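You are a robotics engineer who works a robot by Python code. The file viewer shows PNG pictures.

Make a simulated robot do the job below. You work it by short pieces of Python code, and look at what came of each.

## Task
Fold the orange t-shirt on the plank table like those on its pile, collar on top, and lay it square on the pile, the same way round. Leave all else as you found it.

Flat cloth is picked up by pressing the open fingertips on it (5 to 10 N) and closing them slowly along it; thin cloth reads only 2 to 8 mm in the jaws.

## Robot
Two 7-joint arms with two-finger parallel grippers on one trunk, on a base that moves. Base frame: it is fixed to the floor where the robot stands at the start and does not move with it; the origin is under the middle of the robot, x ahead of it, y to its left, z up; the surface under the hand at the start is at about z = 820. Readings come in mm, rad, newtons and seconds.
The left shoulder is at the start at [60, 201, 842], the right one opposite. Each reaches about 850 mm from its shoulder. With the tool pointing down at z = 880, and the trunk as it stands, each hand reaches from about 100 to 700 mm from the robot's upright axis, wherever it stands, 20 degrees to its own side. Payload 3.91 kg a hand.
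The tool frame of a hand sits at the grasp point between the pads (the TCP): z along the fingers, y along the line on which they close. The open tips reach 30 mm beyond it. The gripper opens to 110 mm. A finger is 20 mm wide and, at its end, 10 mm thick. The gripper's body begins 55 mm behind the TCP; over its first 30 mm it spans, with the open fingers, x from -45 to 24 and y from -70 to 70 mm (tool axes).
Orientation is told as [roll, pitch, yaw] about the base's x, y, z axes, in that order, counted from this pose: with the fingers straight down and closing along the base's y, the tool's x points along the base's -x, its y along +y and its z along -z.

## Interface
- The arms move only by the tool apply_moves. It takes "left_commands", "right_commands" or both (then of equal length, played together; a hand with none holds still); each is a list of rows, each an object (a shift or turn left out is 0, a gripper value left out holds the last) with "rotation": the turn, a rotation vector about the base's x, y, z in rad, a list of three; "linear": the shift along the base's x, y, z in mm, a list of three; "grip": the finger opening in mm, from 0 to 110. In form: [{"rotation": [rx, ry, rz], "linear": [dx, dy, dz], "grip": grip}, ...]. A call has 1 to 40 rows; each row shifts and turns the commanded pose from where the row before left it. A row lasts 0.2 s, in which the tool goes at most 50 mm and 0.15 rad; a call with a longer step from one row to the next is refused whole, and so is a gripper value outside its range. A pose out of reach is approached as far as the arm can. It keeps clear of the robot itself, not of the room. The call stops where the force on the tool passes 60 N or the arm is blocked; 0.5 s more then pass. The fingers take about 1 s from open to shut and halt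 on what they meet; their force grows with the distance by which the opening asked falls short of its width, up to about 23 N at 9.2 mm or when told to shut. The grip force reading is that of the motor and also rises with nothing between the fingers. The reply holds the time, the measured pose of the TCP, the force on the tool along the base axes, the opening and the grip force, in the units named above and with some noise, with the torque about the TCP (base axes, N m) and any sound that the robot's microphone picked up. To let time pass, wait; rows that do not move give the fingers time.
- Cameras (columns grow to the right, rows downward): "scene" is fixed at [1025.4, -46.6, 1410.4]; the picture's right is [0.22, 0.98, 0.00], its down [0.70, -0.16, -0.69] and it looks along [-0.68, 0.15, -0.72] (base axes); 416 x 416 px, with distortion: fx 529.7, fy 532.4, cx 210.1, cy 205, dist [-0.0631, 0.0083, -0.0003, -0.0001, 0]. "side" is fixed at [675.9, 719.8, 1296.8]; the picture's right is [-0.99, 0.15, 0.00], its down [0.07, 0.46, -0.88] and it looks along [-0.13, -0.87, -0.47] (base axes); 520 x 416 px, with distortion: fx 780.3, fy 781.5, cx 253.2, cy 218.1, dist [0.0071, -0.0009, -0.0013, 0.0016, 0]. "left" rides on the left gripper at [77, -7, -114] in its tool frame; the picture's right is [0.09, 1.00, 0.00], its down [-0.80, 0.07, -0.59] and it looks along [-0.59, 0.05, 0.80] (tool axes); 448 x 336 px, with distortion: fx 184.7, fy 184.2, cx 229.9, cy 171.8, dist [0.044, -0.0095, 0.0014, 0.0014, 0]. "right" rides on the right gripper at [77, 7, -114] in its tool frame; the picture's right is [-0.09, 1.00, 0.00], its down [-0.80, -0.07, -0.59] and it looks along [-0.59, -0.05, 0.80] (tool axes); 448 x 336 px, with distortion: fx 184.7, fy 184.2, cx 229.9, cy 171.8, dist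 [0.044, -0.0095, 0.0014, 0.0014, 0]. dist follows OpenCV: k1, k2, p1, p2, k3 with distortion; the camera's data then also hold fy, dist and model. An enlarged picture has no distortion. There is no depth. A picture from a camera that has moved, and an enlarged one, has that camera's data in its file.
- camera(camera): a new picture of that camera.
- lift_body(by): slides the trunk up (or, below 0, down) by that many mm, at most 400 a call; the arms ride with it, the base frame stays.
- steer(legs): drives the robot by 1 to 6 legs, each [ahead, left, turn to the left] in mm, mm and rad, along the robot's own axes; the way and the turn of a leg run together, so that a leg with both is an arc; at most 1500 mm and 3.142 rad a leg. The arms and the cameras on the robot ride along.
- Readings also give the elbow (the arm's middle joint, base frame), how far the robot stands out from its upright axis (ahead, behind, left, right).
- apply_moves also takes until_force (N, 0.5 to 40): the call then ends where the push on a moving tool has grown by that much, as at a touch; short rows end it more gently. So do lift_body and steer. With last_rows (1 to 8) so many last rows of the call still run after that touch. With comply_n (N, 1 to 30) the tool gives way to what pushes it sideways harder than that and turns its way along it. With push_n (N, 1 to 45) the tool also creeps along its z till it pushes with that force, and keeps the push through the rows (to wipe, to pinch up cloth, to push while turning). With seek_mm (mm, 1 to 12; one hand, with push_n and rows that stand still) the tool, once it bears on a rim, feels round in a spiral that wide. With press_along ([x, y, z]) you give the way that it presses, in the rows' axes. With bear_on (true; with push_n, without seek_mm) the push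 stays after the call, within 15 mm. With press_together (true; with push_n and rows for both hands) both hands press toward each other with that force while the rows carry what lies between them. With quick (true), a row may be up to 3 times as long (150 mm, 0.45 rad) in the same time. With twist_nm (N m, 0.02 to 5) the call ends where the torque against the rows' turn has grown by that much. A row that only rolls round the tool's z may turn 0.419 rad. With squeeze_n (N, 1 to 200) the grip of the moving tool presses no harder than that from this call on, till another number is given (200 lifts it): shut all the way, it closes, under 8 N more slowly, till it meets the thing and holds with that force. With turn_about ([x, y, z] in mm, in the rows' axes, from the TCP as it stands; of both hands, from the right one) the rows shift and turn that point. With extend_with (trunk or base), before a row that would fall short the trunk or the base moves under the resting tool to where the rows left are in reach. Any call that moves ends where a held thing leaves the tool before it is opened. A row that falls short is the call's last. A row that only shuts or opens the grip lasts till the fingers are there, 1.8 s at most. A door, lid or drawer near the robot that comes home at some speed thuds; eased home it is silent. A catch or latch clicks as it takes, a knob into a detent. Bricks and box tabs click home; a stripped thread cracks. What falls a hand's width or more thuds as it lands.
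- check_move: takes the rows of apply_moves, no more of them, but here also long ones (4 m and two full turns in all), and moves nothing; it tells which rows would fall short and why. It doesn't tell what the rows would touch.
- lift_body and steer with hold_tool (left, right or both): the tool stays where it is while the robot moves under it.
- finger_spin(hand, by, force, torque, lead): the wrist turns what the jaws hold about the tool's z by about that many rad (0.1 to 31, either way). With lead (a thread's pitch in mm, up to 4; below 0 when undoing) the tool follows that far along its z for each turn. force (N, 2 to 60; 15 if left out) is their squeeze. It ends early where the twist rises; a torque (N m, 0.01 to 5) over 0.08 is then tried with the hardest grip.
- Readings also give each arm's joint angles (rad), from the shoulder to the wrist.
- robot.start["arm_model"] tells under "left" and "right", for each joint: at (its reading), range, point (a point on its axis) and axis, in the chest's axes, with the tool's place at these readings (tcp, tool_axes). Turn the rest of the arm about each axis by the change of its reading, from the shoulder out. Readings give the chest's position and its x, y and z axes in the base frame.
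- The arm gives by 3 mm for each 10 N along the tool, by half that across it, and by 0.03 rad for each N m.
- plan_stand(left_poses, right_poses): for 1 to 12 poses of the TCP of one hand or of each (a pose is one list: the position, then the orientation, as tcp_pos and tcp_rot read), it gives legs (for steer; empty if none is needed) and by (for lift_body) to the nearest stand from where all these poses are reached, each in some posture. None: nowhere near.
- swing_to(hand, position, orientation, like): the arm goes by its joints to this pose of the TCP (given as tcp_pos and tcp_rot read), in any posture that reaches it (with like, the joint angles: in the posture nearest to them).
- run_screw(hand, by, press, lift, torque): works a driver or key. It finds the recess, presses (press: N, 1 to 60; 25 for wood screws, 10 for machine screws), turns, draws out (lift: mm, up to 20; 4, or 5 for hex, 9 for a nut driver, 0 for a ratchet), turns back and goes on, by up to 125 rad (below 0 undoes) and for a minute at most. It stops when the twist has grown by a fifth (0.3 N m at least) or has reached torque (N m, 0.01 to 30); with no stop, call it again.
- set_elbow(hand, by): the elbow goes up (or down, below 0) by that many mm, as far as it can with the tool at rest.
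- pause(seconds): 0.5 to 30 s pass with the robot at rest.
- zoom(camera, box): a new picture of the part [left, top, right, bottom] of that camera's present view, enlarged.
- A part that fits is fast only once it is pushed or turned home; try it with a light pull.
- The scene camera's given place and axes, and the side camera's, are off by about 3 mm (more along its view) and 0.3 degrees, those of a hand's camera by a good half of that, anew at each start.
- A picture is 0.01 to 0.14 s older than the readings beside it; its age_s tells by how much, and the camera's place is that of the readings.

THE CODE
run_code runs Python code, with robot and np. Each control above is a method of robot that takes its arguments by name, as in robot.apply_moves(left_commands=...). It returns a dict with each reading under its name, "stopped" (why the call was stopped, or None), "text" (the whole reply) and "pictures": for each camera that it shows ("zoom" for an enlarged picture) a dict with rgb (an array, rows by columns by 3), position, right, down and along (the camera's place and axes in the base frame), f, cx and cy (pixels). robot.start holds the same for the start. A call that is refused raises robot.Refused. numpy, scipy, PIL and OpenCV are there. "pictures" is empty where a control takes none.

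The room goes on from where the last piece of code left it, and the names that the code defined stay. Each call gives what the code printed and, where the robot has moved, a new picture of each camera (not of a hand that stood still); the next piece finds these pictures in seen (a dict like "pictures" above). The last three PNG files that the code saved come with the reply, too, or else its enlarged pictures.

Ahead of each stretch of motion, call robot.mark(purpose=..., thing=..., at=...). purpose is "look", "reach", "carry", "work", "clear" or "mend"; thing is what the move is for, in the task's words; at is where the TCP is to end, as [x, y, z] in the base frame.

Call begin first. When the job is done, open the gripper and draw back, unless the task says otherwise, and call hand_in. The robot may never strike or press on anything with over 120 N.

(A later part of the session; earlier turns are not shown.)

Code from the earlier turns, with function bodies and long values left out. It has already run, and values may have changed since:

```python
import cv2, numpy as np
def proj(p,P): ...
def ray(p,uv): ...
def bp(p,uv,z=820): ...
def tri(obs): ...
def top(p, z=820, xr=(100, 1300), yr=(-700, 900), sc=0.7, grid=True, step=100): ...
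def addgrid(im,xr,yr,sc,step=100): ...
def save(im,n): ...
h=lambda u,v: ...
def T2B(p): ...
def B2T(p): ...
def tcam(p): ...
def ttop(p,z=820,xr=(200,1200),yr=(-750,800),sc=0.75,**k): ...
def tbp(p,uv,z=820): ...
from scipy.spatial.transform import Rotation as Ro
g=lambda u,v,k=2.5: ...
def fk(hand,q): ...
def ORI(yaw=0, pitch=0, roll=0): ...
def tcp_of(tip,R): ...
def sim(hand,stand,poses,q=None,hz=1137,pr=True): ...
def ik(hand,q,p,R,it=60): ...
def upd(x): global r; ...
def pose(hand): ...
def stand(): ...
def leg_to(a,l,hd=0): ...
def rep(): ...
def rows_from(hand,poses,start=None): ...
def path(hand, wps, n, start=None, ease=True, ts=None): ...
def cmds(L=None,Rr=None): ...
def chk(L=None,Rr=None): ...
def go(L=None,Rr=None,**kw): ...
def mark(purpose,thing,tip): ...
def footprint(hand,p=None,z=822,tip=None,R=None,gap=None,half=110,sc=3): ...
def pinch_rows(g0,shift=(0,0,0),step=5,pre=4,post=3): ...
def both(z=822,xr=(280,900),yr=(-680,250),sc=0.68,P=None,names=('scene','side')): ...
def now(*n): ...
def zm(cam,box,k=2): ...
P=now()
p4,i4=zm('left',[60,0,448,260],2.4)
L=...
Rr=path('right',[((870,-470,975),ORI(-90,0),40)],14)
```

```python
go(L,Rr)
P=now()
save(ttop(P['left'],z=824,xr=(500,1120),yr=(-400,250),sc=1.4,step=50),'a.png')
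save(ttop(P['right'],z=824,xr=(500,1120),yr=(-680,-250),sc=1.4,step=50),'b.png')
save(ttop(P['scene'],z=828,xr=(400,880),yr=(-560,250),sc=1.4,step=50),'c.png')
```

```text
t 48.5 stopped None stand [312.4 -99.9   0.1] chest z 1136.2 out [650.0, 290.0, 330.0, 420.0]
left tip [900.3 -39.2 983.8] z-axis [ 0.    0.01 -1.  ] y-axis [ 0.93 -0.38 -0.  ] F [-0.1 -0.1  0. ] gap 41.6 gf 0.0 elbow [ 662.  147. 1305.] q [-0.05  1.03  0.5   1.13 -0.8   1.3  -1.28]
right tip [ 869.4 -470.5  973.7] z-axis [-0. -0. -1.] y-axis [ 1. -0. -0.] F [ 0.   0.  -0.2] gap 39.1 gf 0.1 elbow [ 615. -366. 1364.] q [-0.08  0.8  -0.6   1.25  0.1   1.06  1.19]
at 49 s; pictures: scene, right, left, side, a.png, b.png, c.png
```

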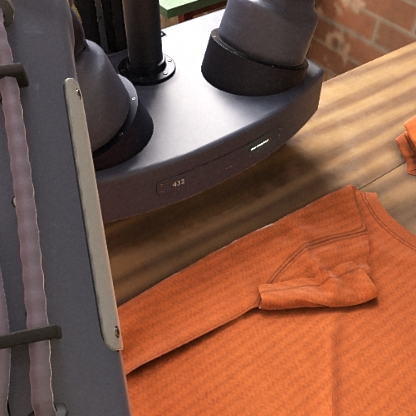

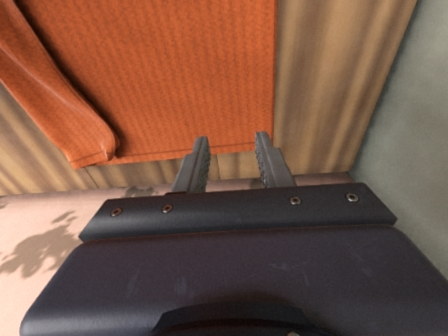

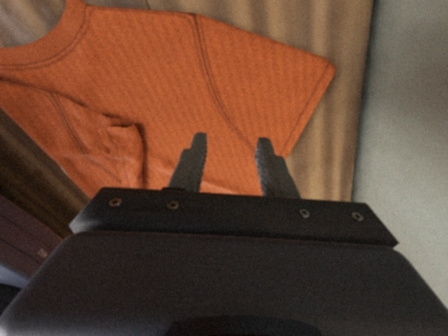

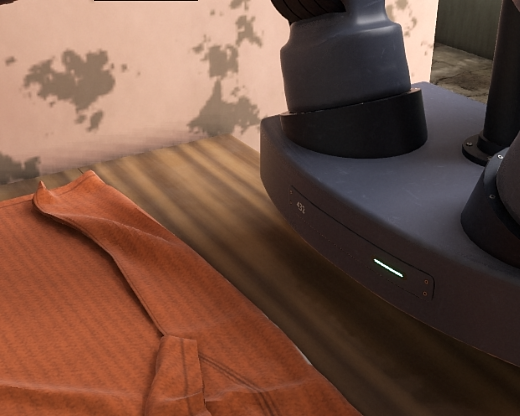

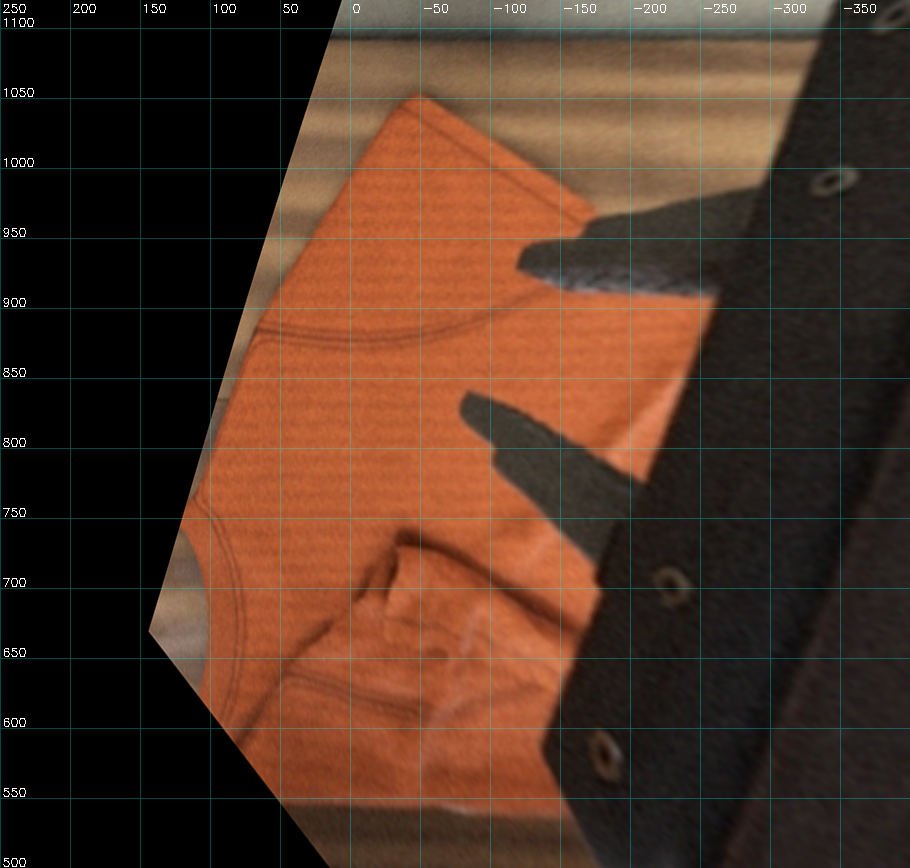

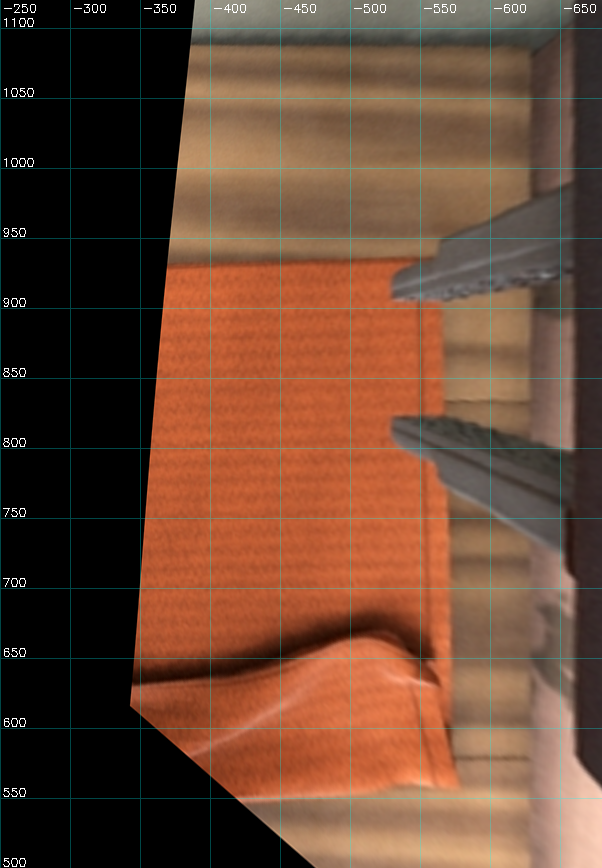

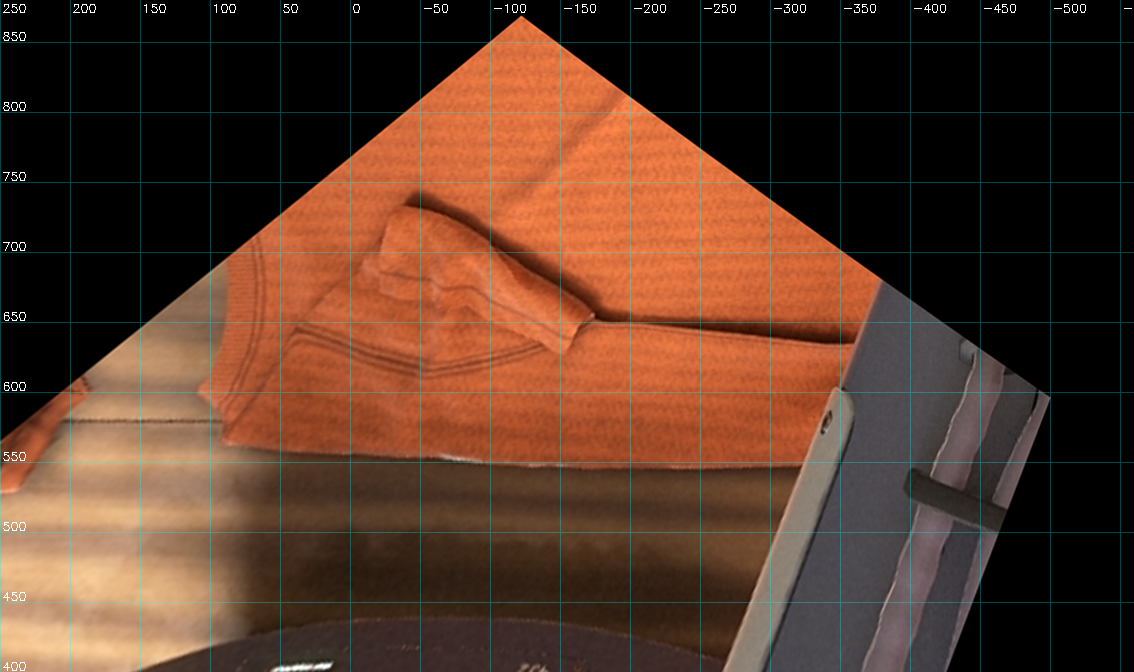

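```python
mark('reach','orange t-shirt: far sleeve and hem corner',(996,-75,840))
upd(robot.steer(legs=[leg_to(340,-125,0)])); rep()
L=path('left',[((965,-70,915),ORI(-120),39),((996,-75,842),ORI(-122.5),39)],8)
Rr=path('right',[((900,-535,905),ORI(-90),39),((903,-543,842),ORI(-90),39)],8)
chk(L,Rr)
sim('left',stand(),[x[:2] for x in L[3::4]]+[((996,-75,822),ORI(-122.5))]); sim('right',stand(),[x[:2] for x in Rr[3::4]]);
```

```text
t 50.0 stopped None stand [ 341.8 -128.3    0. ] chest z 1136.2 out [650.0, 290.0, 330.0, 420.0]
left tip [927.3 -64.1 983.7] z-axis [ 0.    0.01 -1.  ] y-axis [ 0.93 -0.38 -0.  ] F [0.  0.1 0. ] gap 41.6 gf 0.2 elbow [ 689.  122. 1305.] q [-0.05  1.03  0.5   1.13 -0.8   1.3  -1.28]
right tip [ 896.8 -495.5  973.9] z-axis [-0. -0. -1.] y-axis [ 1. -0. -0.] F [-0.3 -0.1 -0.1] gap 39.1 gf 0.0 elbow [ 642. -391. 1364.] q [-0.08  0.8  -0.6   1.25  0.1   1.06  1.19]
left_commands 8 max step 23.9 0.042
right_commands 8 max step 21.1 0.002
every row is in reach
left [965. -70. 915.] err 0.0 0.0 elbow [ 720.   99. 1244.] q [-0.04  1.24  0.49  0.92 -0.85  1.26 -1.49]
left [996. -75. 842.] err 0.0 0.0 elbow [ 736.   67. 1175.] q [-0.05  1.47  0.48  0.64 -0.88  1.25 -1.64]
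left [996 -75 822] err 0.0 0.0 elbow [ 737.   64. 1162.] q [-0.05  1.51  0.47  0.62 -0.89  1.23 -1.64]
right [ 900. -533.  912.] err 0.0 0.0 elbow [ 669. -417. 1323.] q [ 0.07  0.92 -0.56  1.19  0.14  0.97  1.1 ]
right [ 903. -543.  842.] err 0.2 0.0 elbow [ 692. -429. 1277.] q [ 0.15  1.06 -0.52  1.13  0.17  0.88  1.07]
at 50 s; pictures: scene, right, left, side
```

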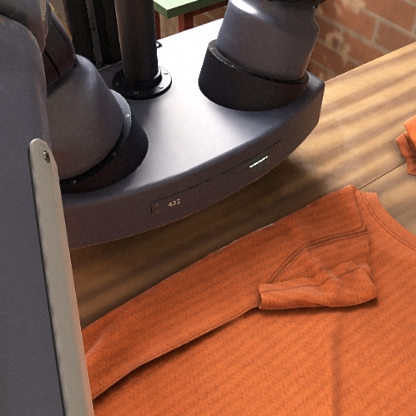

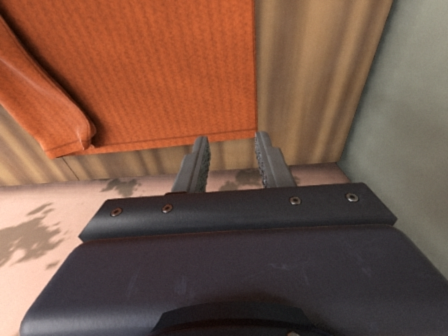

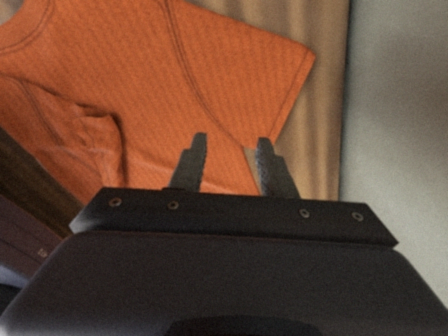

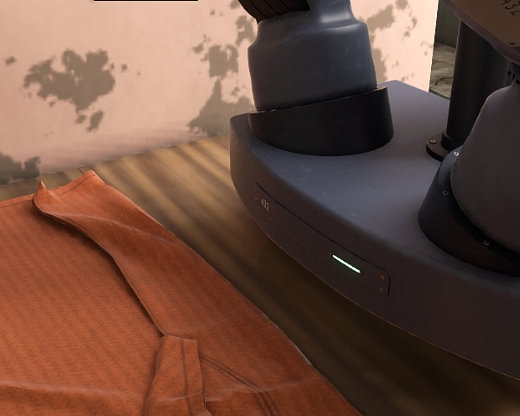

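```python
go(L,Rr)
P=now('left','right')
save(np.hstack([footprint('left',P['left'],z=823),footprint('right',P['right'],z=823)]),'a.png')
```

```text
t 52.0 stopped None stand [ 341.8 -128.3    0. ] chest z 1136.2 out [720.0, 290.0, 290.0, 470.0]
left tip [996.6 -75.6 841.4] z-axis [ 0.  0. -1.] y-axis [ 0.84 -0.54  0.  ] F [ 0.  -0.2  0.4] gap 38.6 gf 0.1 elbow [ 735.   69. 1180.] q [-0.06  1.46  0.45  0.67 -0.86  1.24 -1.63]
right tip [ 903.1 -543.7  841.9] z-axis [ 0.  0. -1.] y-axis [ 1. -0.  0.] F [0.  0.1 0.1] gap 39.1 gf 0.1 elbow [ 689. -428. 1279.] q [ 0.16  1.05 -0.52  1.14  0.17  0.87  1.07]
at 52 s; pictures: scene, right, left, side, a.png
```

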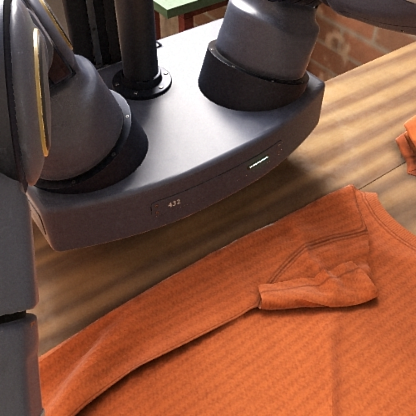

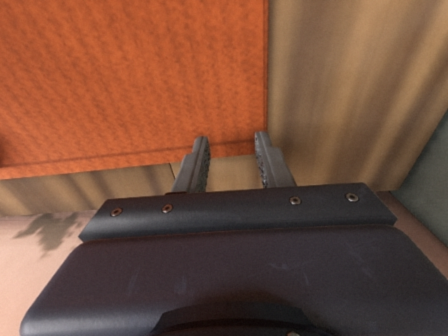

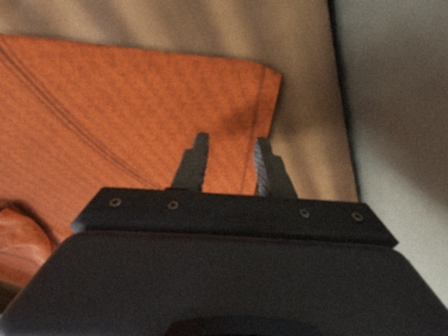

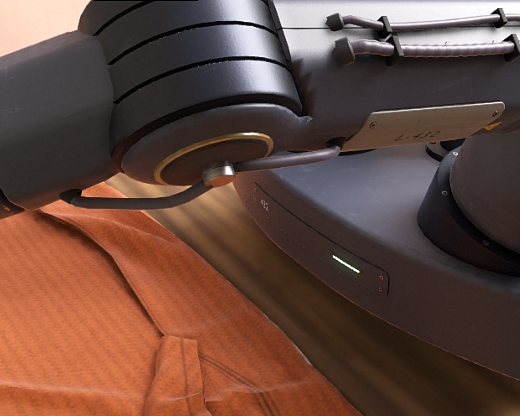

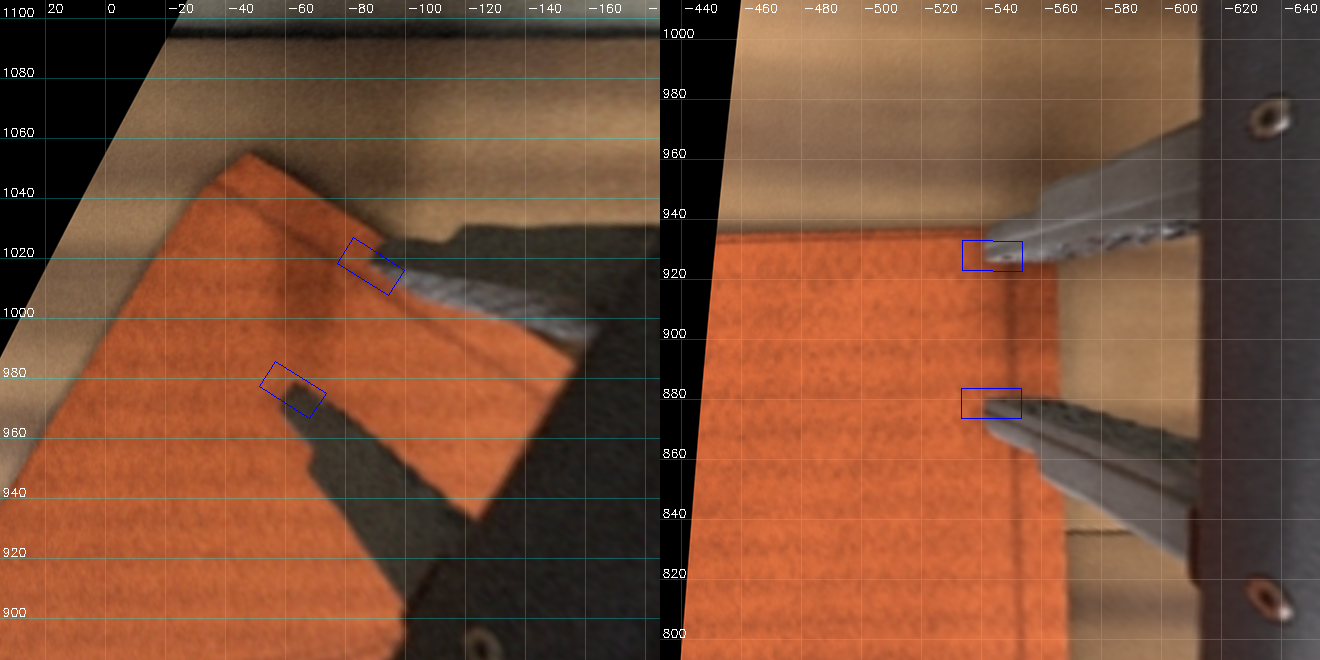

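```python
mark('work','orange t-shirt: pinch the far side',(987,-69,822))
L=path('left',[((996,-75,825),ORI(-122.5))],3); Rr=path('right',[((903,-544,825),ORI(-90))],3)
upd(robot.apply_moves(**cmds(L,Rr)))
upd(robot.apply_moves(left_commands=pinch_rows(39,(-10,6.4,0),pre=5),right_commands=pinch_rows(39,(-13,0,0),pre=5),push_n=7)); rep()
p1,i1=zm('left',[150,60,330,195]); p2,i2=zm('right',[150,60,330,195]); save(np.hstack([i1,i2]),'a.png')
```

```text
t 56.4 stopped None stand [ 341.8 -128.3    0. ] chest z 1136.2 out [710.0, 290.0, 290.0, 470.0]
left tip [986.4 -69.1 822.7] z-axis [ 0. -0. -1.] y-axis [ 0.84 -0.54  0.  ] F [ 1.3 -1.3  5.4] gap 6.2 gf 3.2 elbow [ 735.   79. 1179.] q [-0.03  1.45  0.44  0.75 -0.87  1.17 -1.6 ]
right tip [ 892.  -543.4  822.3] z-axis [ 0.01 -0.01 -1.  ] y-axis [1.   0.   0.01] F [ 2.1 -0.   9. ] gap 4.8 gf 5.2 elbow [ 691. -430. 1274.] q [ 0.16  1.06 -0.52  1.19  0.17  0.8   1.05]
at 57 s; pictures: scene, right, left, side, a.png
```

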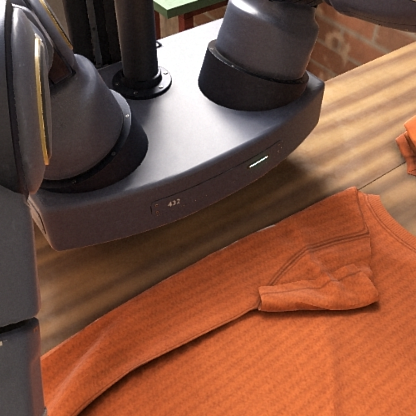

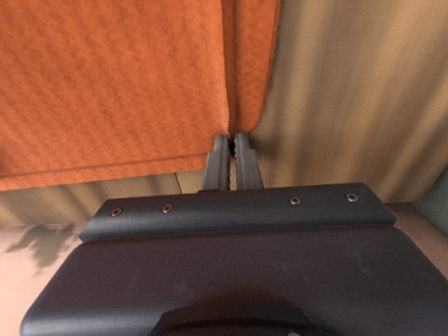

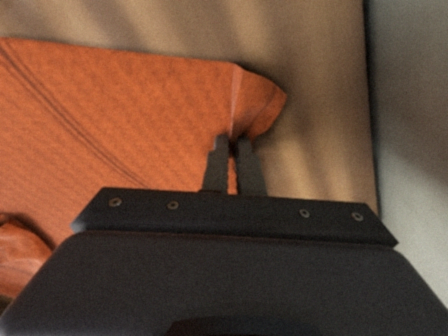

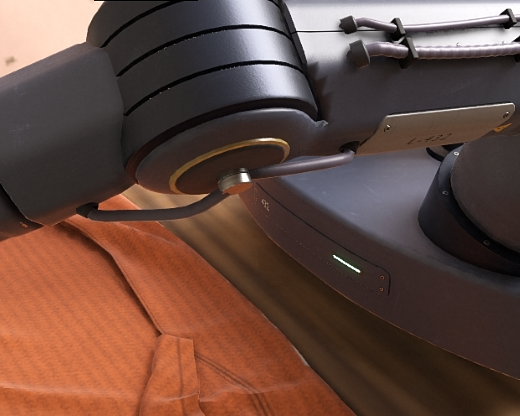

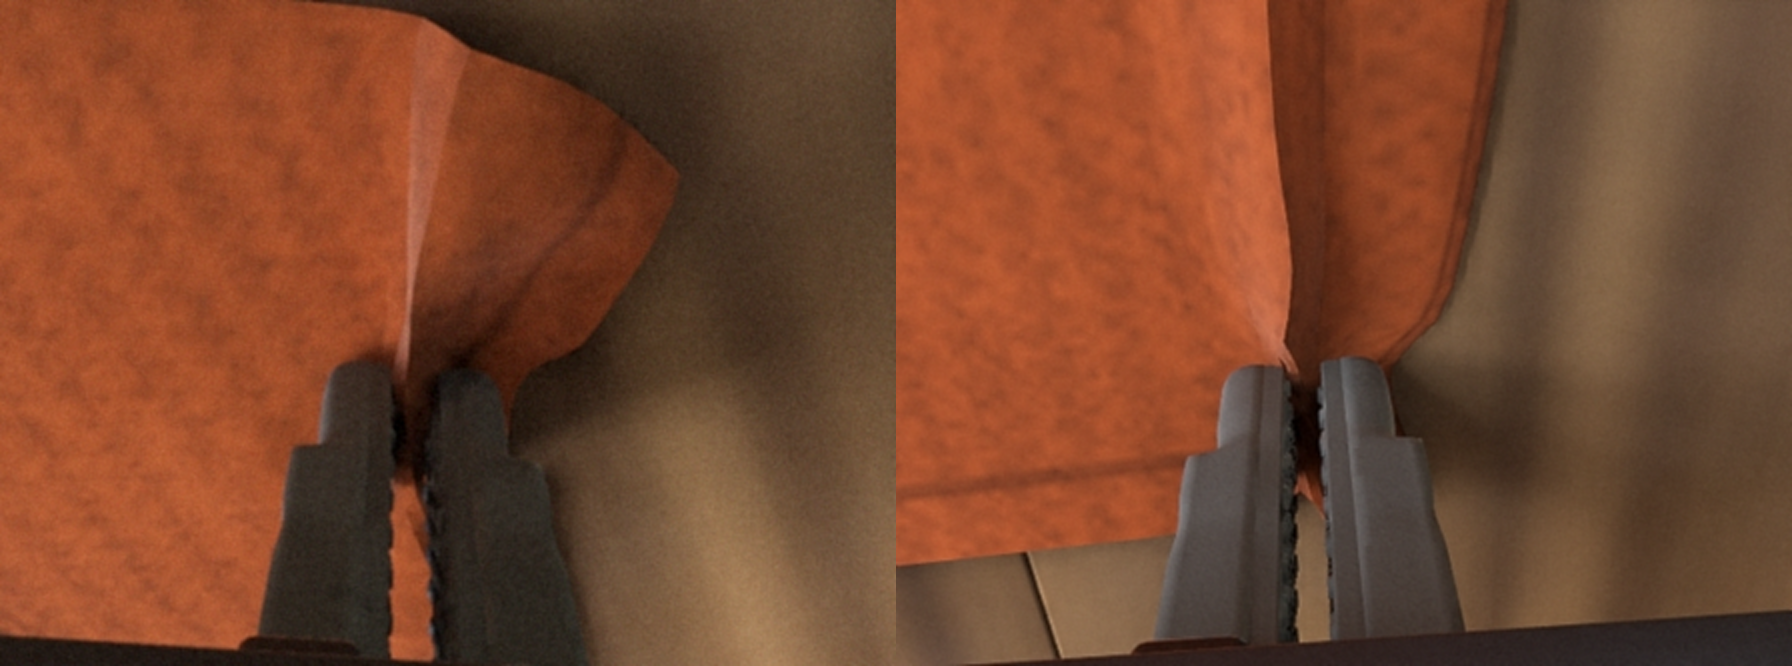

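```python
def spheres(hand,st,q,hz=1137):
    Rs=Ro.from_euler('z',st[2],degrees=True).as_matrix(); o=np.array([st[0],st[1],hz])
    P,R,pts,_=fk(hand,q); S=[]
    for a,b,rad,n in ((pts[1],pts[3],58,6),(pts[3],pts[5],52,7),(pts[5],P-110*R[:,2],45,3)):
        for t in np.linspace(0,1,n): S.append(np.r_[a+(b-a)*t,rad])
    for y in (-45,0,45): S.append(np.r_[P+R@[0,y,-85],32])
    S.append(np.r_[P+R@[85,0,-118],25]); S.append(np.r_[P+R@[-30,0,-85],22]); S.append(np.r_[P+R@[0,0,-20],20])
    S=np.array(S); loc=S.copy(); S[:,:3]=S[:,:3]@Rs.T+o
    return S,loc
def clear(st,qL,qR,hz=1137):
    A,Al=spheres('left',st,qL,hz); B,Bl=spheres('right',st,qR,hz)
    d=(np.linalg.norm(A[:,None,:3]-B[None,:,:3],axis=2)-A[:,None,3]-B[None,:,3]); d[-6:,-6:]+=60
    C=np.vstack([A,B]); wall=min((C[:,1]-C[:,3]+647).min(),(695-C[:,1]-C[:,3]).min(),(1095-C[:,0]-C[:,3]).min())
    Cl=np.vstack([Al[9:],Bl[9:]]); fx=181-51*(np.clip(Cl[:,1],-229,229)/229)**2
    dx=np.maximum(Cl[:,0]-fx,0); dy=np.maximum(abs(Cl[:,1])-235,0); dz=np.maximum(Cl[:,2]+110,0)
    ch=(np.sqrt(dx**2+dy**2+dz**2)-Cl[:,3]).min()
    return round(d.min()),round(wall),round(ch)
QL0=np.array([-0.2,0.9,0.2,1.5,-0.4,1.0,0.5]); QR0=np.array([0.2,0.9,-0.2,1.5,-0.2,1.0,-0.2])
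def solve(hand,st,poses,q,hz=1137):
    Rs=Ro.from_euler('z',st[2],degrees=True).as_matrix(); o=np.array([st[0],st[1],hz]); out=[]
    for tip,R in poses:
        q,ep,er,_=ik(hand,q,Rs.T@(tcp_of(tip,R)-o),Rs.T@R,120); out.append((q,ep+300*er))
    return out
def trial(st,near,far,leftfar,q0=None,hz=1137):
    pl,pr=(far,near) if leftfar else (near,far)
    a=solve('left',st,pl,QL0 if q0 is None else q0[0],hz); b=solve('right',st,pr,QR0 if q0 is None else q0[1],hz)
    err=max(max(x[1] for x in a),max(x[1] for x in b))
    cl=np.min([clear(st,x[0],y[0],hz) for x,y in zip(a,b)],0)
    return round(err),cl.tolist(),round(min(min(x[0][5] for x in a),min(x[0][5] for x in b)),2),round(max(max(x[0][5] for x in a),max(x[0][5] for x in b)),2),a[-1][0],b[-1][0]
import time
t0=time.time()
def seq(a,l0,z0,ph,l1,z1,ph1): return [((a,l0,z0),ORI(90,0,ph)),((a,(l0+l1)/2,(z0+z1)/2),ORI(90,0,(ph+ph1)/2)),((a,l1,z1),ORI(90,0,ph1))]
for leftfar in (True,False):
    print('left far' if leftfar else 'right far')
    for st in [(230,0,0),(230,150,0),(230,280,0),(230,100,-25),(230,250,-25),(230,250,-45),(230,0,25),(230,-150,25)]:
        print(' start',st,trial(st,seq(585,80,1100,0,70,824,-50),seq(775,80,1100,0,70,824,-50),leftfar)[:4])
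print(time.time()-t0)
```

```text
left far
 start (230, 0, 0) (0, [-23, 243, 115], np.float64(0.78), np.float64(1.59))
 start (230, 150, 0) (0, [0, 213, 97], np.float64(0.56), np.float64(1.47))
 start (230, 280, 0) (13, [25, 156, 111], np.float64(0.5), np.float64(1.84))
 start (230, 100, -25) (0, [9, 238, 61], np.float64(0.49), np.float64(1.49))
 start (230, 250, -25) (0, [28, 170, 93], np.float64(0.26), np.float64(1.37))
 start (230, 250, -45) (0, [36, 175, 50], np.float64(0.19), np.float64(1.35))
 start (230, 0, 25) (0, [-46, 243, 126], np.float64(1.05), np.float64(1.6))
 start (230, -150, 25) (0, [-83, 243, 186], np.float64(1.26), np.float64(1.85))
right far
 start (230, 0, 0) (39, [-9, 200, 117], np.float64(0.3), np.float64(1.87))
 start (230, 150, 0) (0, [-1, 148, 97], np.float64(-0.03), np.float64(1.51))
 start (230, 280, 0) (0, [-33, 156, 111], np.float64(-0.13), np.float64(1.36))
 start (230, 100, -25) (60, [-21, 140, 76], np.float64(-0.08), np.float64(1.74))
 start (230, 250, -25) (0, [-49, 204, 109], np.float64(-0.42), np.float64(1.59))
 start (230, 250, -45) (64, [-81, 248, 70], np.float64(-0.63), np.float64(1.81))
 start (230, 0, 25) (0, [39, 219, 126], np.float64(0.49), np.float64(1.62))
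 start (230, -150, 25) (70, [18, 243, 200], np.float64(0.83), np.float64(1.97))
0.8233098983764648
at 57 s; pictures: none, as the robot has not moved
```

```python
def okstand(st):
    Rs=Ro.from_euler('z',st[2],degrees=True).as_matrix()[:2,:2]; o=np.array(st[:2])
    col=np.array([[-105,80],[-105,-80]])@Rs.T+o
    if col[:,0].max()>275: return False
    pts=np.array([[237,130],[237,-130],[140,250],[140,-250],[-200,250],[-200,-250],[-290,130],[-290,-130],[0,290],[0,-290]])@Rs.T+o
    if pts[:,1].min()<-600 or pts[:,1].max()>650: return False
    m=pts[:,0]>290
    if m.any() and (pts[m,1].min()<-540 or pts[m,1].max()>590): return False
    return True
def search(near,far,leftfar,A=(150,230,300),Ls=range(-300,351,75),H=(-45,-30,-15,0,15,30,45),n=6):
    res=[]
    for a_ in A:
        for l_ in Ls:
            for hd in H:
                st=(a_,l_,hd)
                if not okstand(st): continue
                e,cl,q6a,q6b=trial(st,near,far,leftfar)[:4]
                if e<2: res.append((min(cl[0]+10,cl[1]-20,cl[2]-10,(q6a-0.1)*200),st,cl,float(q6a),float(q6b)))
    res.sort(key=lambda x:-x[0])
    for x in res[:n]: print('  ',x)
for leftfar in (True,False):
    print('left far' if leftfar else 'right far')
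    print(' start'); search(seq(585,80,1100,0,70,824,-50),seq(775,80,1100,0,70,824,-50),leftfar)
    print(' end'); search(seq(585,-50,1100,0,-340,845,55),seq(775,-50,1100,0,-340,845,55),leftfar)
    print(' pile'); search(seq(575,260,1200,0,540,885,0),seq(775,260,1200,0,540,885,0),leftfar)
```

```text
left far
 start
   (40, (230, 300, -15), [30, 158, 119], 0.33, 1.6)
   (np.float64(32.0), (230, 225, -30), [27, 176, 77], 0.26, 1.31)
   (np.float64(32.0), (300, 300, 0), [37, 136, 47], 0.26, 1.6)
   (30, (230, 225, -15), [20, 179, 104], 0.36, 1.43)
   (29, (230, 150, -30), [19, 211, 58], 0.38, 1.41)
   (np.float64(27.999999999999996), (230, 225, -45), [33, 189, 40], 0.24, 1.35)
 end
   (-45, (230, -150, -45), [-15, -25, 106], 0.86, 1.83)
   (-103, (230, -225, -45), [-29, -83, 74], 0.81, 1.59)
   (-104, (300, -150, -30), [6, -84, 59], 0.58, 1.97)
   (-138, (230, -225, -30), [-27, -118, 94], 0.67, 1.77)
   (-164, (300, -225, -30), [-16, -144, 36], 0.52, 1.67)
   (-182, (230, -300, -30), [-31, -162, 79], 0.6, 1.72)
 pile
   (24, (300, 300, 0), [14, 74, 68], 0.63, 1.6)
   (15, (230, 300, -15), [5, 96, 91], 0.67, 1.61)
   (13, (300, 300, 15), [3, 68, 100], 0.76, 1.72)
   (8, (300, 225, 0), [-2, 103, 96], 0.66, 1.55)
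   (7, (230, 300, 0), [-3, 79, 138], 0.79, 1.75)
   (-2, (150, 300, -30), [-12, 103, 78], 0.77, 1.69)
right far
 start
   (73, (300, -75, 30), [63, 243, 103], 0.57, 1.67)
   (58, (230, -75, 45), [48, 243, 157], 0.86, 1.58)
   (55, (230, -150, 45), [45, 243, 204], 0.99, 1.86)
   (np.float64(54.0), (300, 0, 30), [54, 198, 65], 0.37, 1.46)
   (53, (230, -75, 30), [43, 243, 159], 0.71, 1.81)
   (50, (230, 0, 30), [40, 227, 124], 0.54, 1.55)
 end
   (-13, (300, -150, -30), [-17, 7, 59], 0.99, 1.71)
   (-50, (300, -150, -15), [7, -30, 59], 0.84, 1.88)
   (-71, (300, -225, 30), [-68, -51, -5], 0.49, 1.89)
   (-84, (230, -225, 0), [-2, -64, 106], 0.84, 1.82)
   (-85, (230, -225, 15), [21, -65, 33], 0.71, 1.98)
   (-105, (300, -225, -15), [16, -85, 43], 0.81, 1.72)
 pile
   (70, (300, 150, 30), [60, 103, 169], 0.55, 1.54)
   (56, (300, 225, 30), [46, 85, 137], 0.49, 1.52)
   (np.float64(52.0), (300, 225, 15), [44, 86, 131], 0.36, 1.56)
   (50, (230, 150, 45), [40, 103, 214], 0.82, 1.56)
   (35, (230, 225, 30), [25, 91, 179], 0.63, 1.56)
   (32, (300, 300, 15), [22, 61, 100], 0.32, 1.53)
at 57 s; pictures: none, as the robot has not moved
```

```python
L=path('left',[((968,-69,872),ORI(-119),0),((905,-69,922),ORI(-106),0),((825,-69,940),ORI(-91),0),((765,-69,928),ORI(-78),0)],12,ts=[0,.25,.55,.8,1])
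Rr=path('right',[((886,-543,843),ORI(-90),0),((862,-543,862),ORI(-90),0),((832,-543,868),ORI(-90),0),((812,-543,865),ORI(-90),0)],12,ts=[0,.25,.55,.8,1])
chk(L,Rr)
qL=sim('left',stand(),[x[:2] for x in L[3::4]]); qR=sim('right',stand(),[x[:2] for x in Rr[3::4]])
for st in [(305,-110,9),(275,-92,18),(240,-75,28)]:
    qL=sim('left',st,[L[-1][:2]],qL); qR=sim('right',st,[Rr[-1][:2]],qR); print(clear(st,qL,qR))
qL=sim('left',st,[((680,-69,852),ORI(-58,-20)),((600,-110,850),ORI(-58,0))],qL); qR=sim('right',st,[((780,-543,842),ORI(-90,-20)),((700,-543,836),ORI(-90,0))],qR); print(clear(st,qL,qR))
```

```text
left_commands 12 max step 33.5 0.103
right_commands 12 max step 12.6 0.004
every row is in reach
left [961. -69. 881.] err 0.0 0.0 elbow [ 724.   96. 1233.] q [-0.03  1.28  0.44  0.94 -0.84  1.19 -1.43]
left [858. -69. 936.] err 0.0 0.0 elbow [ 674.  127. 1328.] q [-0.05  0.95  0.4   1.48 -0.78  1.04 -0.88]
left [765. -69. 928.] err 0.0 0.0 elbow [ 638.  124. 1372.] q [-0.13  0.79  0.31  1.85 -0.77  0.84 -0.37]
right [ 884. -543.  847.] err 0.1 0.0 elbow [ 683. -430. 1293.] q [ 0.14  1.01 -0.53  1.23  0.16  0.83  1.06]
right [ 844. -543.  867.] err 0.0 0.0 elbow [ 660. -431. 1328.] q [ 0.12  0.89 -0.55  1.42  0.14  0.76  1.02]
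right [ 812. -543.  865.] err 0.0 0.0 elbow [ 647. -436. 1342.] q [ 0.12  0.83 -0.55  1.55  0.14  0.68  0.99]
left [765. -69. 928.] err 0.1 0.0 elbow [ 602.  133. 1336.] q [-0.27  1.    0.37  1.55 -0.76  0.98 -0.47]
right [ 812. -543.  865.] err 0.0 0.0 elbow [ 646. -416. 1331.] q [ 0.33  0.8  -0.56  1.46  0.18  0.74  0.92]
(273, 52, 204)
left [765. -69. 928.] err 0.1 0.0 elbow [ 566.  130. 1298.] q [-0.43  1.2   0.42  1.23 -0.76  1.12 -0.58]
right [ 812. -543.  865.] err 0.2 0.0 elbow [ 648. -393. 1319.] q [ 0.55  0.79 -0.56  1.37  0.24  0.79  0.83]
(250, 52, 231)
left [765. -69. 928.] err 0.2 0.0 elbow [ 517.  104. 1243.] q [-0.64  1.45  0.47  0.77 -0.75  1.31 -0.75]
right [ 812. -543.  865.] err 0.0 0.0 elbow [ 649. -365. 1298.] q [ 0.81  0.8  -0.55  1.22  0.32  0.88  0.74]
(219, 52, 236)
left [680 -69 852] err 0.1 0.0 elbow [ 472.   67. 1323.] q [-0.84  1.24  0.06  1.6  -1.07  0.47  0.31]
left [ 600 -110  850] err 0.1 0.0 elbow [ 492.   90. 1299.] q [-0.73  1.3   0.34  1.52 -0.79  0.82  0.06]
right [ 780 -543  842] err 0.1 0.0 elbow [ 579. -428. 1327.] q [ 1.19  0.64 -0.13  1.6   0.64  0.38  0.2 ]
right [ 700 -543  836] err 0.0 0.0 elbow [ 614. -387. 1327.] q [ 0.93  0.67 -0.5   1.61  0.37  0.61  0.5 ]
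(131, 52, 84)
at 57 s; pictures: scene, side
```

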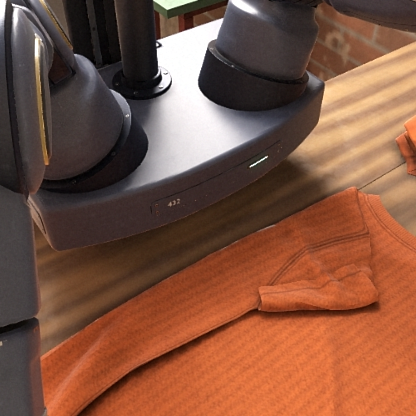

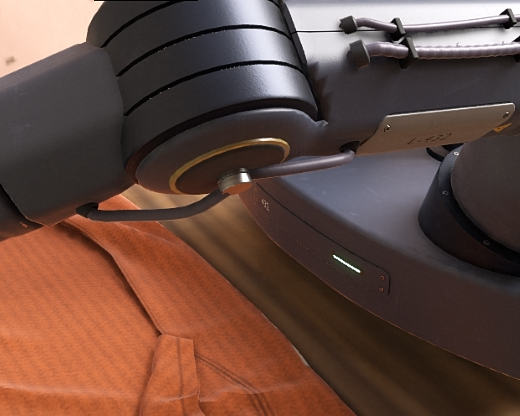

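```python
mark('work','orange t-shirt: fold the far side in',(765,-69,928))
go(L,Rr)
P=now('left','right')
save(np.hstack([ttop(P['left'],z=826,xr=(500,1000),yr=(-300,200),sc=1.4,step=50),ttop(P['right'],z=826,xr=(500,1000),yr=(-680,-350),sc=1.4,step=50)]),'a.png')
```

```text
t 59.9 stopped None stand [ 341.8 -128.3    0. ] chest z 1137.1 out [530.0, 290.0, 320.0, 470.0]
left tip [763.1 -68.3 925.1] z-axis [-0.01  0.   -1.  ] y-axis [ 0.98  0.21 -0.01] F [ 0.5 -0.4 -0.1] gap 4.1 gf 18.0 elbow [ 638.  125. 1372.] q [-0.14  0.79  0.31  1.86 -0.77  0.83 -0.37]
right tip [ 809.7 -543.1  861.4] z-axis [-0.01  0.   -1.  ] y-axis [ 1.   -0.   -0.01] F [-0.1  0.5 -0.3] gap 3.5 gf 22.9 elbow [ 647. -435. 1342.] q [ 0.12  0.83 -0.55  1.56  0.14  0.68  0.99]
at 60 s; pictures: scene, right, left, side, a.png
```

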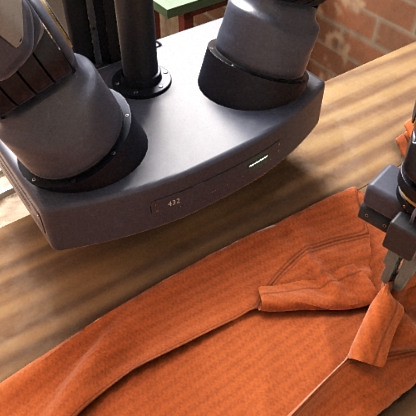

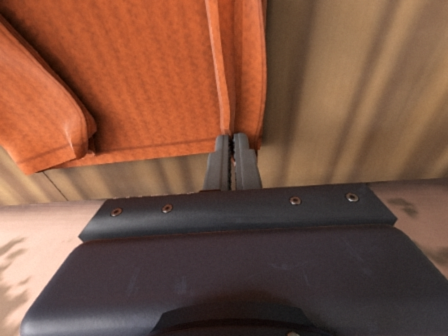

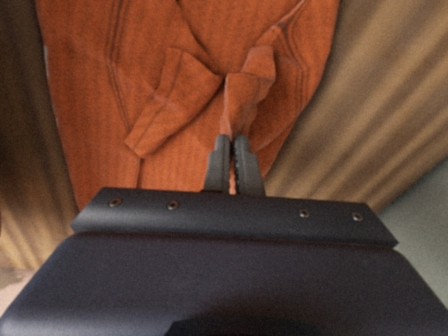

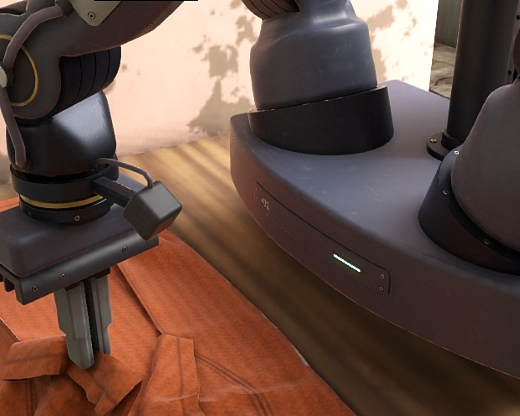

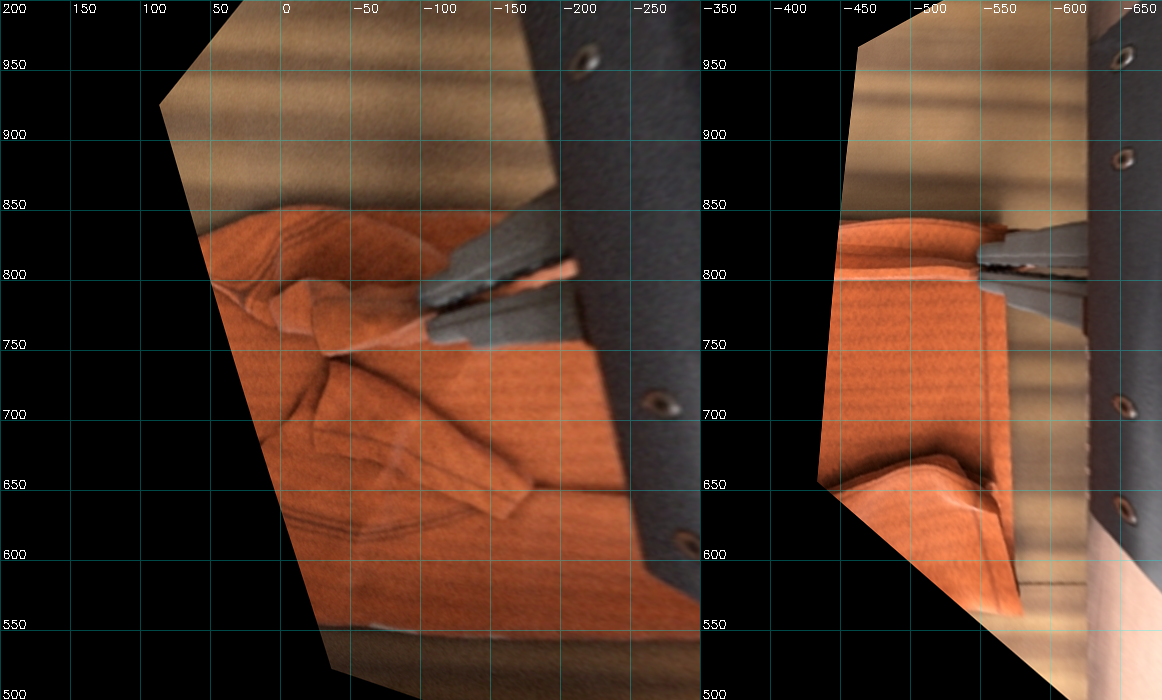

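```python
mark('work','orange t-shirt: fold the far side in',(680,-69,852))
upd(robot.steer(legs=[leg_to(240,-75,27)],hold_tool='both')); rep()
L=path('left',[((715,-69,900),ORI(-68,-8),0),((678,-69,852),ORI(-60,-16),0)],7,ts=[0,.5,1])
Rr=path('right',[((792,-543,855),ORI(-90,-8),0),((778,-543,842),ORI(-90,-16),0)],7,ts=[0,.5,1])
chk(L,Rr)
```

```text
t 64.6 stopped None stand [236.5 -72.6  26.6] chest z 1135.7 out [530.0, 290.0, 300.0, 730.0]
left tip [761.1 -70.4 924.6] z-axis [-0.01 -0.   -1.  ] y-axis [ 0.98  0.21 -0.01] F [-0.2 -0.1 -0.1] gap 4.1 gf 18.2 elbow [ 517.  108. 1247.] q [-0.62  1.43  0.46  0.82 -0.74  1.29 -0.74]
right tip [ 805.4 -544.7  861. ] z-axis [-0.01  0.   -1.  ] y-axis [ 1.   -0.   -0.01] F [-0.   0.4 -0.2] gap 3.5 gf 23.1 elbow [ 643. -366. 1296.] q [ 0.79  0.81 -0.55  1.22  0.31  0.89  0.75]
left_commands 7 max step 20.6 0.077
right_commands 7 max step 7.3 0.051
every row is in reach
at 65 s; pictures: scene, right, side
```

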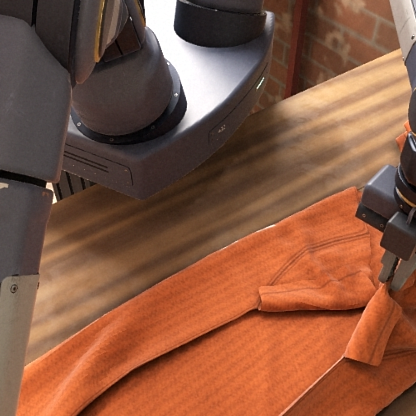

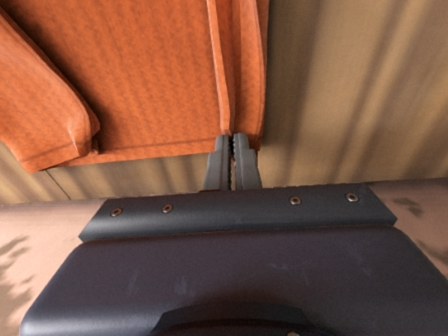

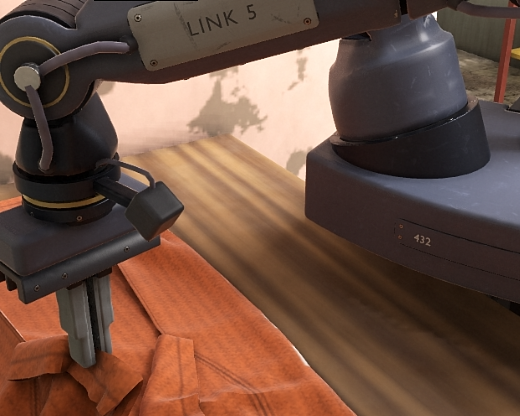

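```python
go(L,Rr)
P=now()
save(np.hstack([ttop(P['left'],z=830,xr=(500,950),yr=(-300,200),sc=1.4,step=50),ttop(P['right'],z=830,xr=(500,950),yr=(-680,-350),sc=1.4,step=50)]),'a.png')
save(ttop(P['scene'],z=830,xr=(480,880),yr=(-560,250),sc=1.4,step=50),'b.png')
save(ttop(P['side'],z=830,xr=(480,880),yr=(-680,130),sc=1.4,step=50),'c.png')
```

```text
t 66.9 stopped None stand [236.6 -72.6  26.6] chest z 1135.7 out [430.0, 290.0, 300.0, 700.0]
left tip [677.7 -68.6 852. ] z-axis [ 0.27 -0.   -0.96] y-axis [0.84 0.5  0.24] F [-0.5 -1.   0.1] gap 3.9 gf 22.8 elbow [ 481.   88. 1317.] q [-0.76  1.23  0.13  1.56 -0.99  0.55  0.15]
right tip [ 778.3 -542.7  842.5] z-axis [ 0.27 -0.   -0.96] y-axis [ 0.96 -0.    0.27] F [ 0.2  0.1 -0.1] gap 3.0 gf 22.8 elbow [ 590. -410. 1326.] q [ 1.04  0.66 -0.27  1.56  0.54  0.46  0.35]
at 67 s; pictures: scene, right, left, side, a.png, b.png, c.png
```

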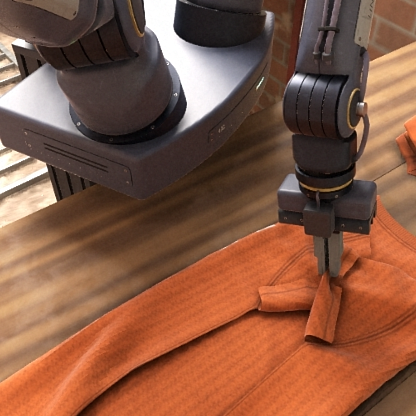

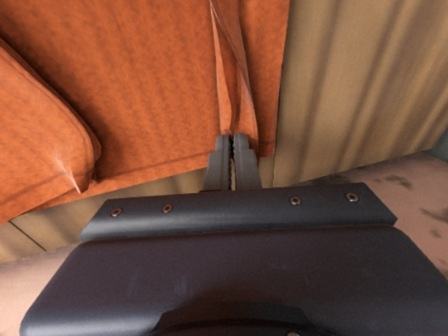

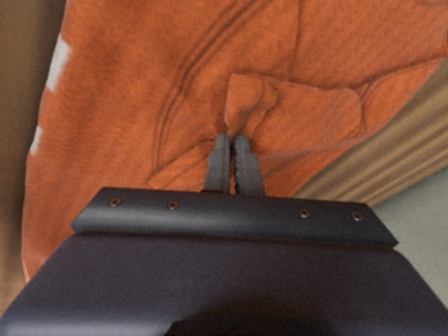

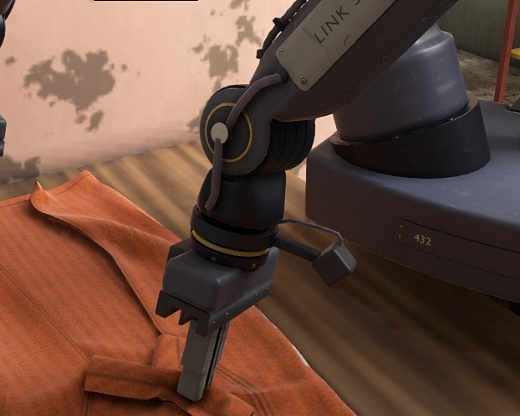

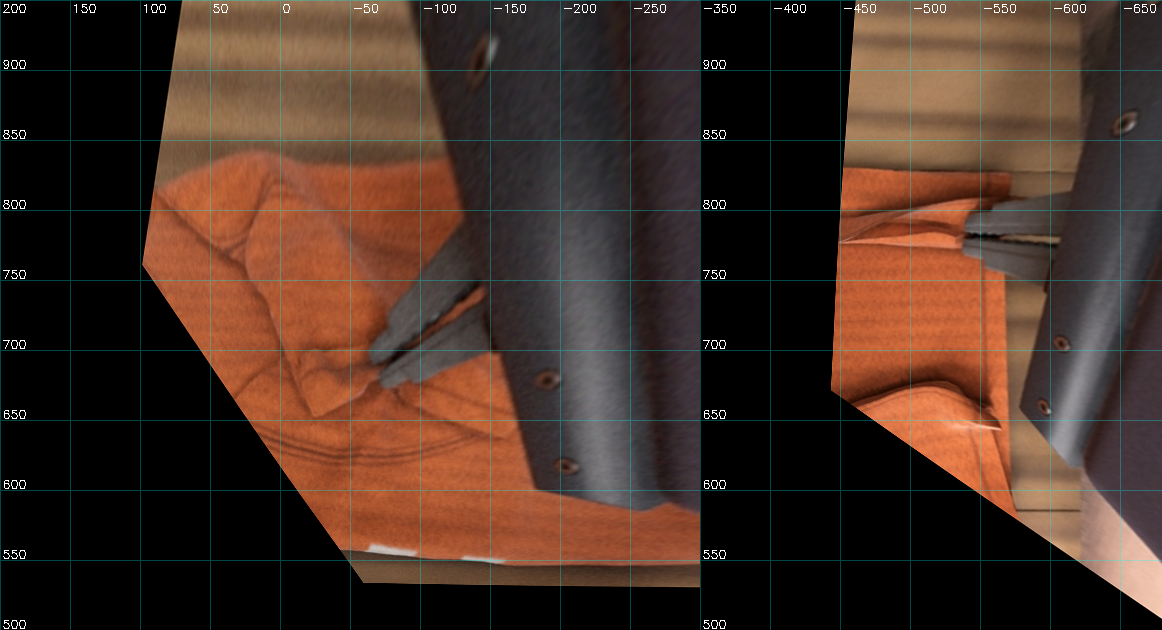

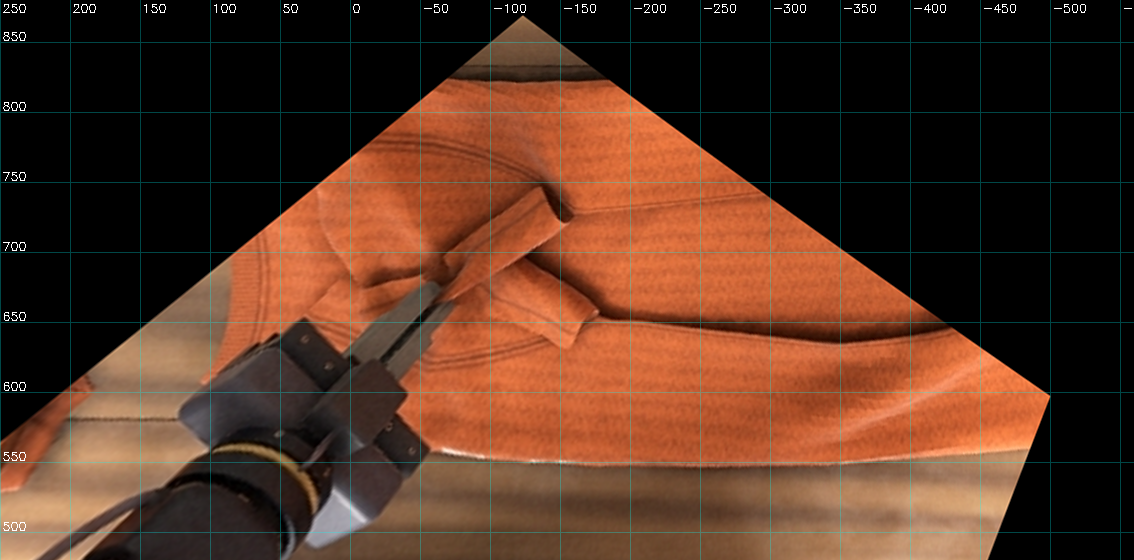

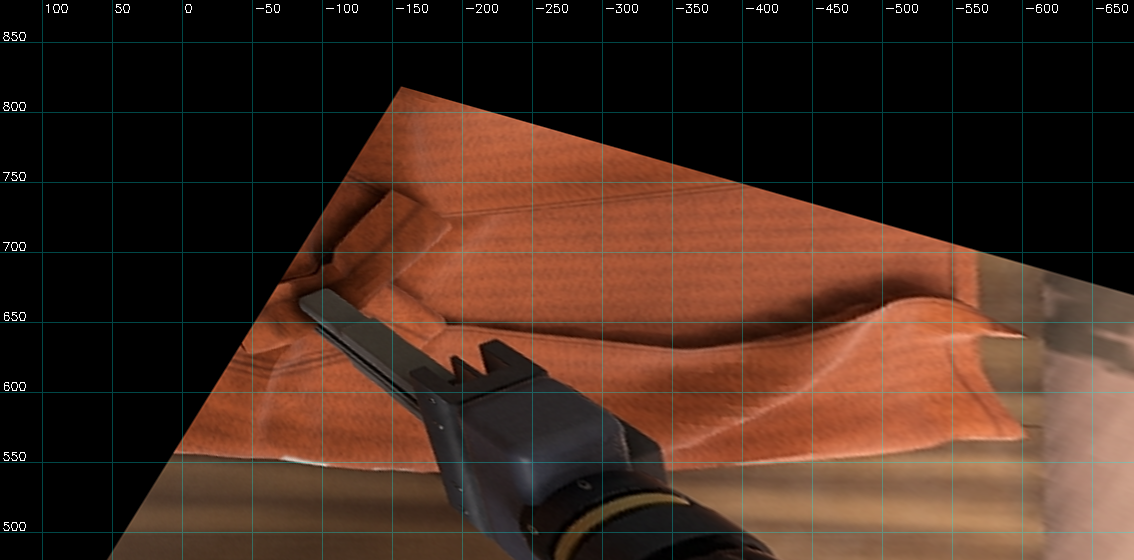

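```python
mark('clear','orange t-shirt: far flap',(612,-100,900))
ts=[0,.15,.4,.72,1]
L=path('left',[((672,-71,850),ORI(-60,-14),3.9),((660,-78,848),ORI(-60,-6),28),((612,-104,844),ORI(-60,0),28),((610,-60,925),ORI(-45,0),40)],15,ts=ts,ease=False)
Rr=path('right',[((776,-543,840),ORI(-90,-14),3),((762,-543,838),ORI(-90,-6),26),((708,-543,835),ORI(-90,0),26),((720,-490,915),ORI(-75,0),40)],15,ts=ts,ease=False)
fixg=lambda S:[(a,b,(0 if c<6 else c)) for a,b,c in S]
L,Rr=fixg(L),fixg(Rr)
chk(L,Rr)
go(L,Rr)
P=now()
save(np.hstack([ttop(P['left'],z=830,xr=(500,950),yr=(-300,200),sc=1.4,step=50),ttop(P['right'],z=830,xr=(500,950),yr=(-680,-350),sc=1.4,step=50)]),'a.png')
save(ttop(P['scene'],z=830,xr=(480,880),yr=(-560,250),sc=1.4,step=50),'b.png')
```

```text
left_commands 15 max step 32.8 0.062
right_commands 15 max step 34.0 0.062
every row is in reach
t 71.3 stopped None stand [236.6 -72.7  26.6] chest z 1135.0 out [400.0, 290.0, 300.0, 640.0]
left tip [610.4 -60.2 924.9] z-axis [ 0.  0. -1.] y-axis [0.71 0.71 0.  ] F [-0.2 -0.   0.3] gap 40.0 gf 0.0 elbow [ 459.  137. 1352.] q [-0.66  1.06  0.33  1.6  -0.67  0.91  0.14]
right tip [ 719.6 -488.7  915. ] z-axis [ 0.  0. -1.] y-axis [0.97 0.26 0.  ] F [-0.2  0.2 -0.3] gap 40.5 gf 0.0 elbow [ 572. -344. 1387.] q [ 0.67  0.46 -0.56  1.71  0.16  0.71  0.52]
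at 71 s; pictures: scene, right, left, side, a.png, b.png
```

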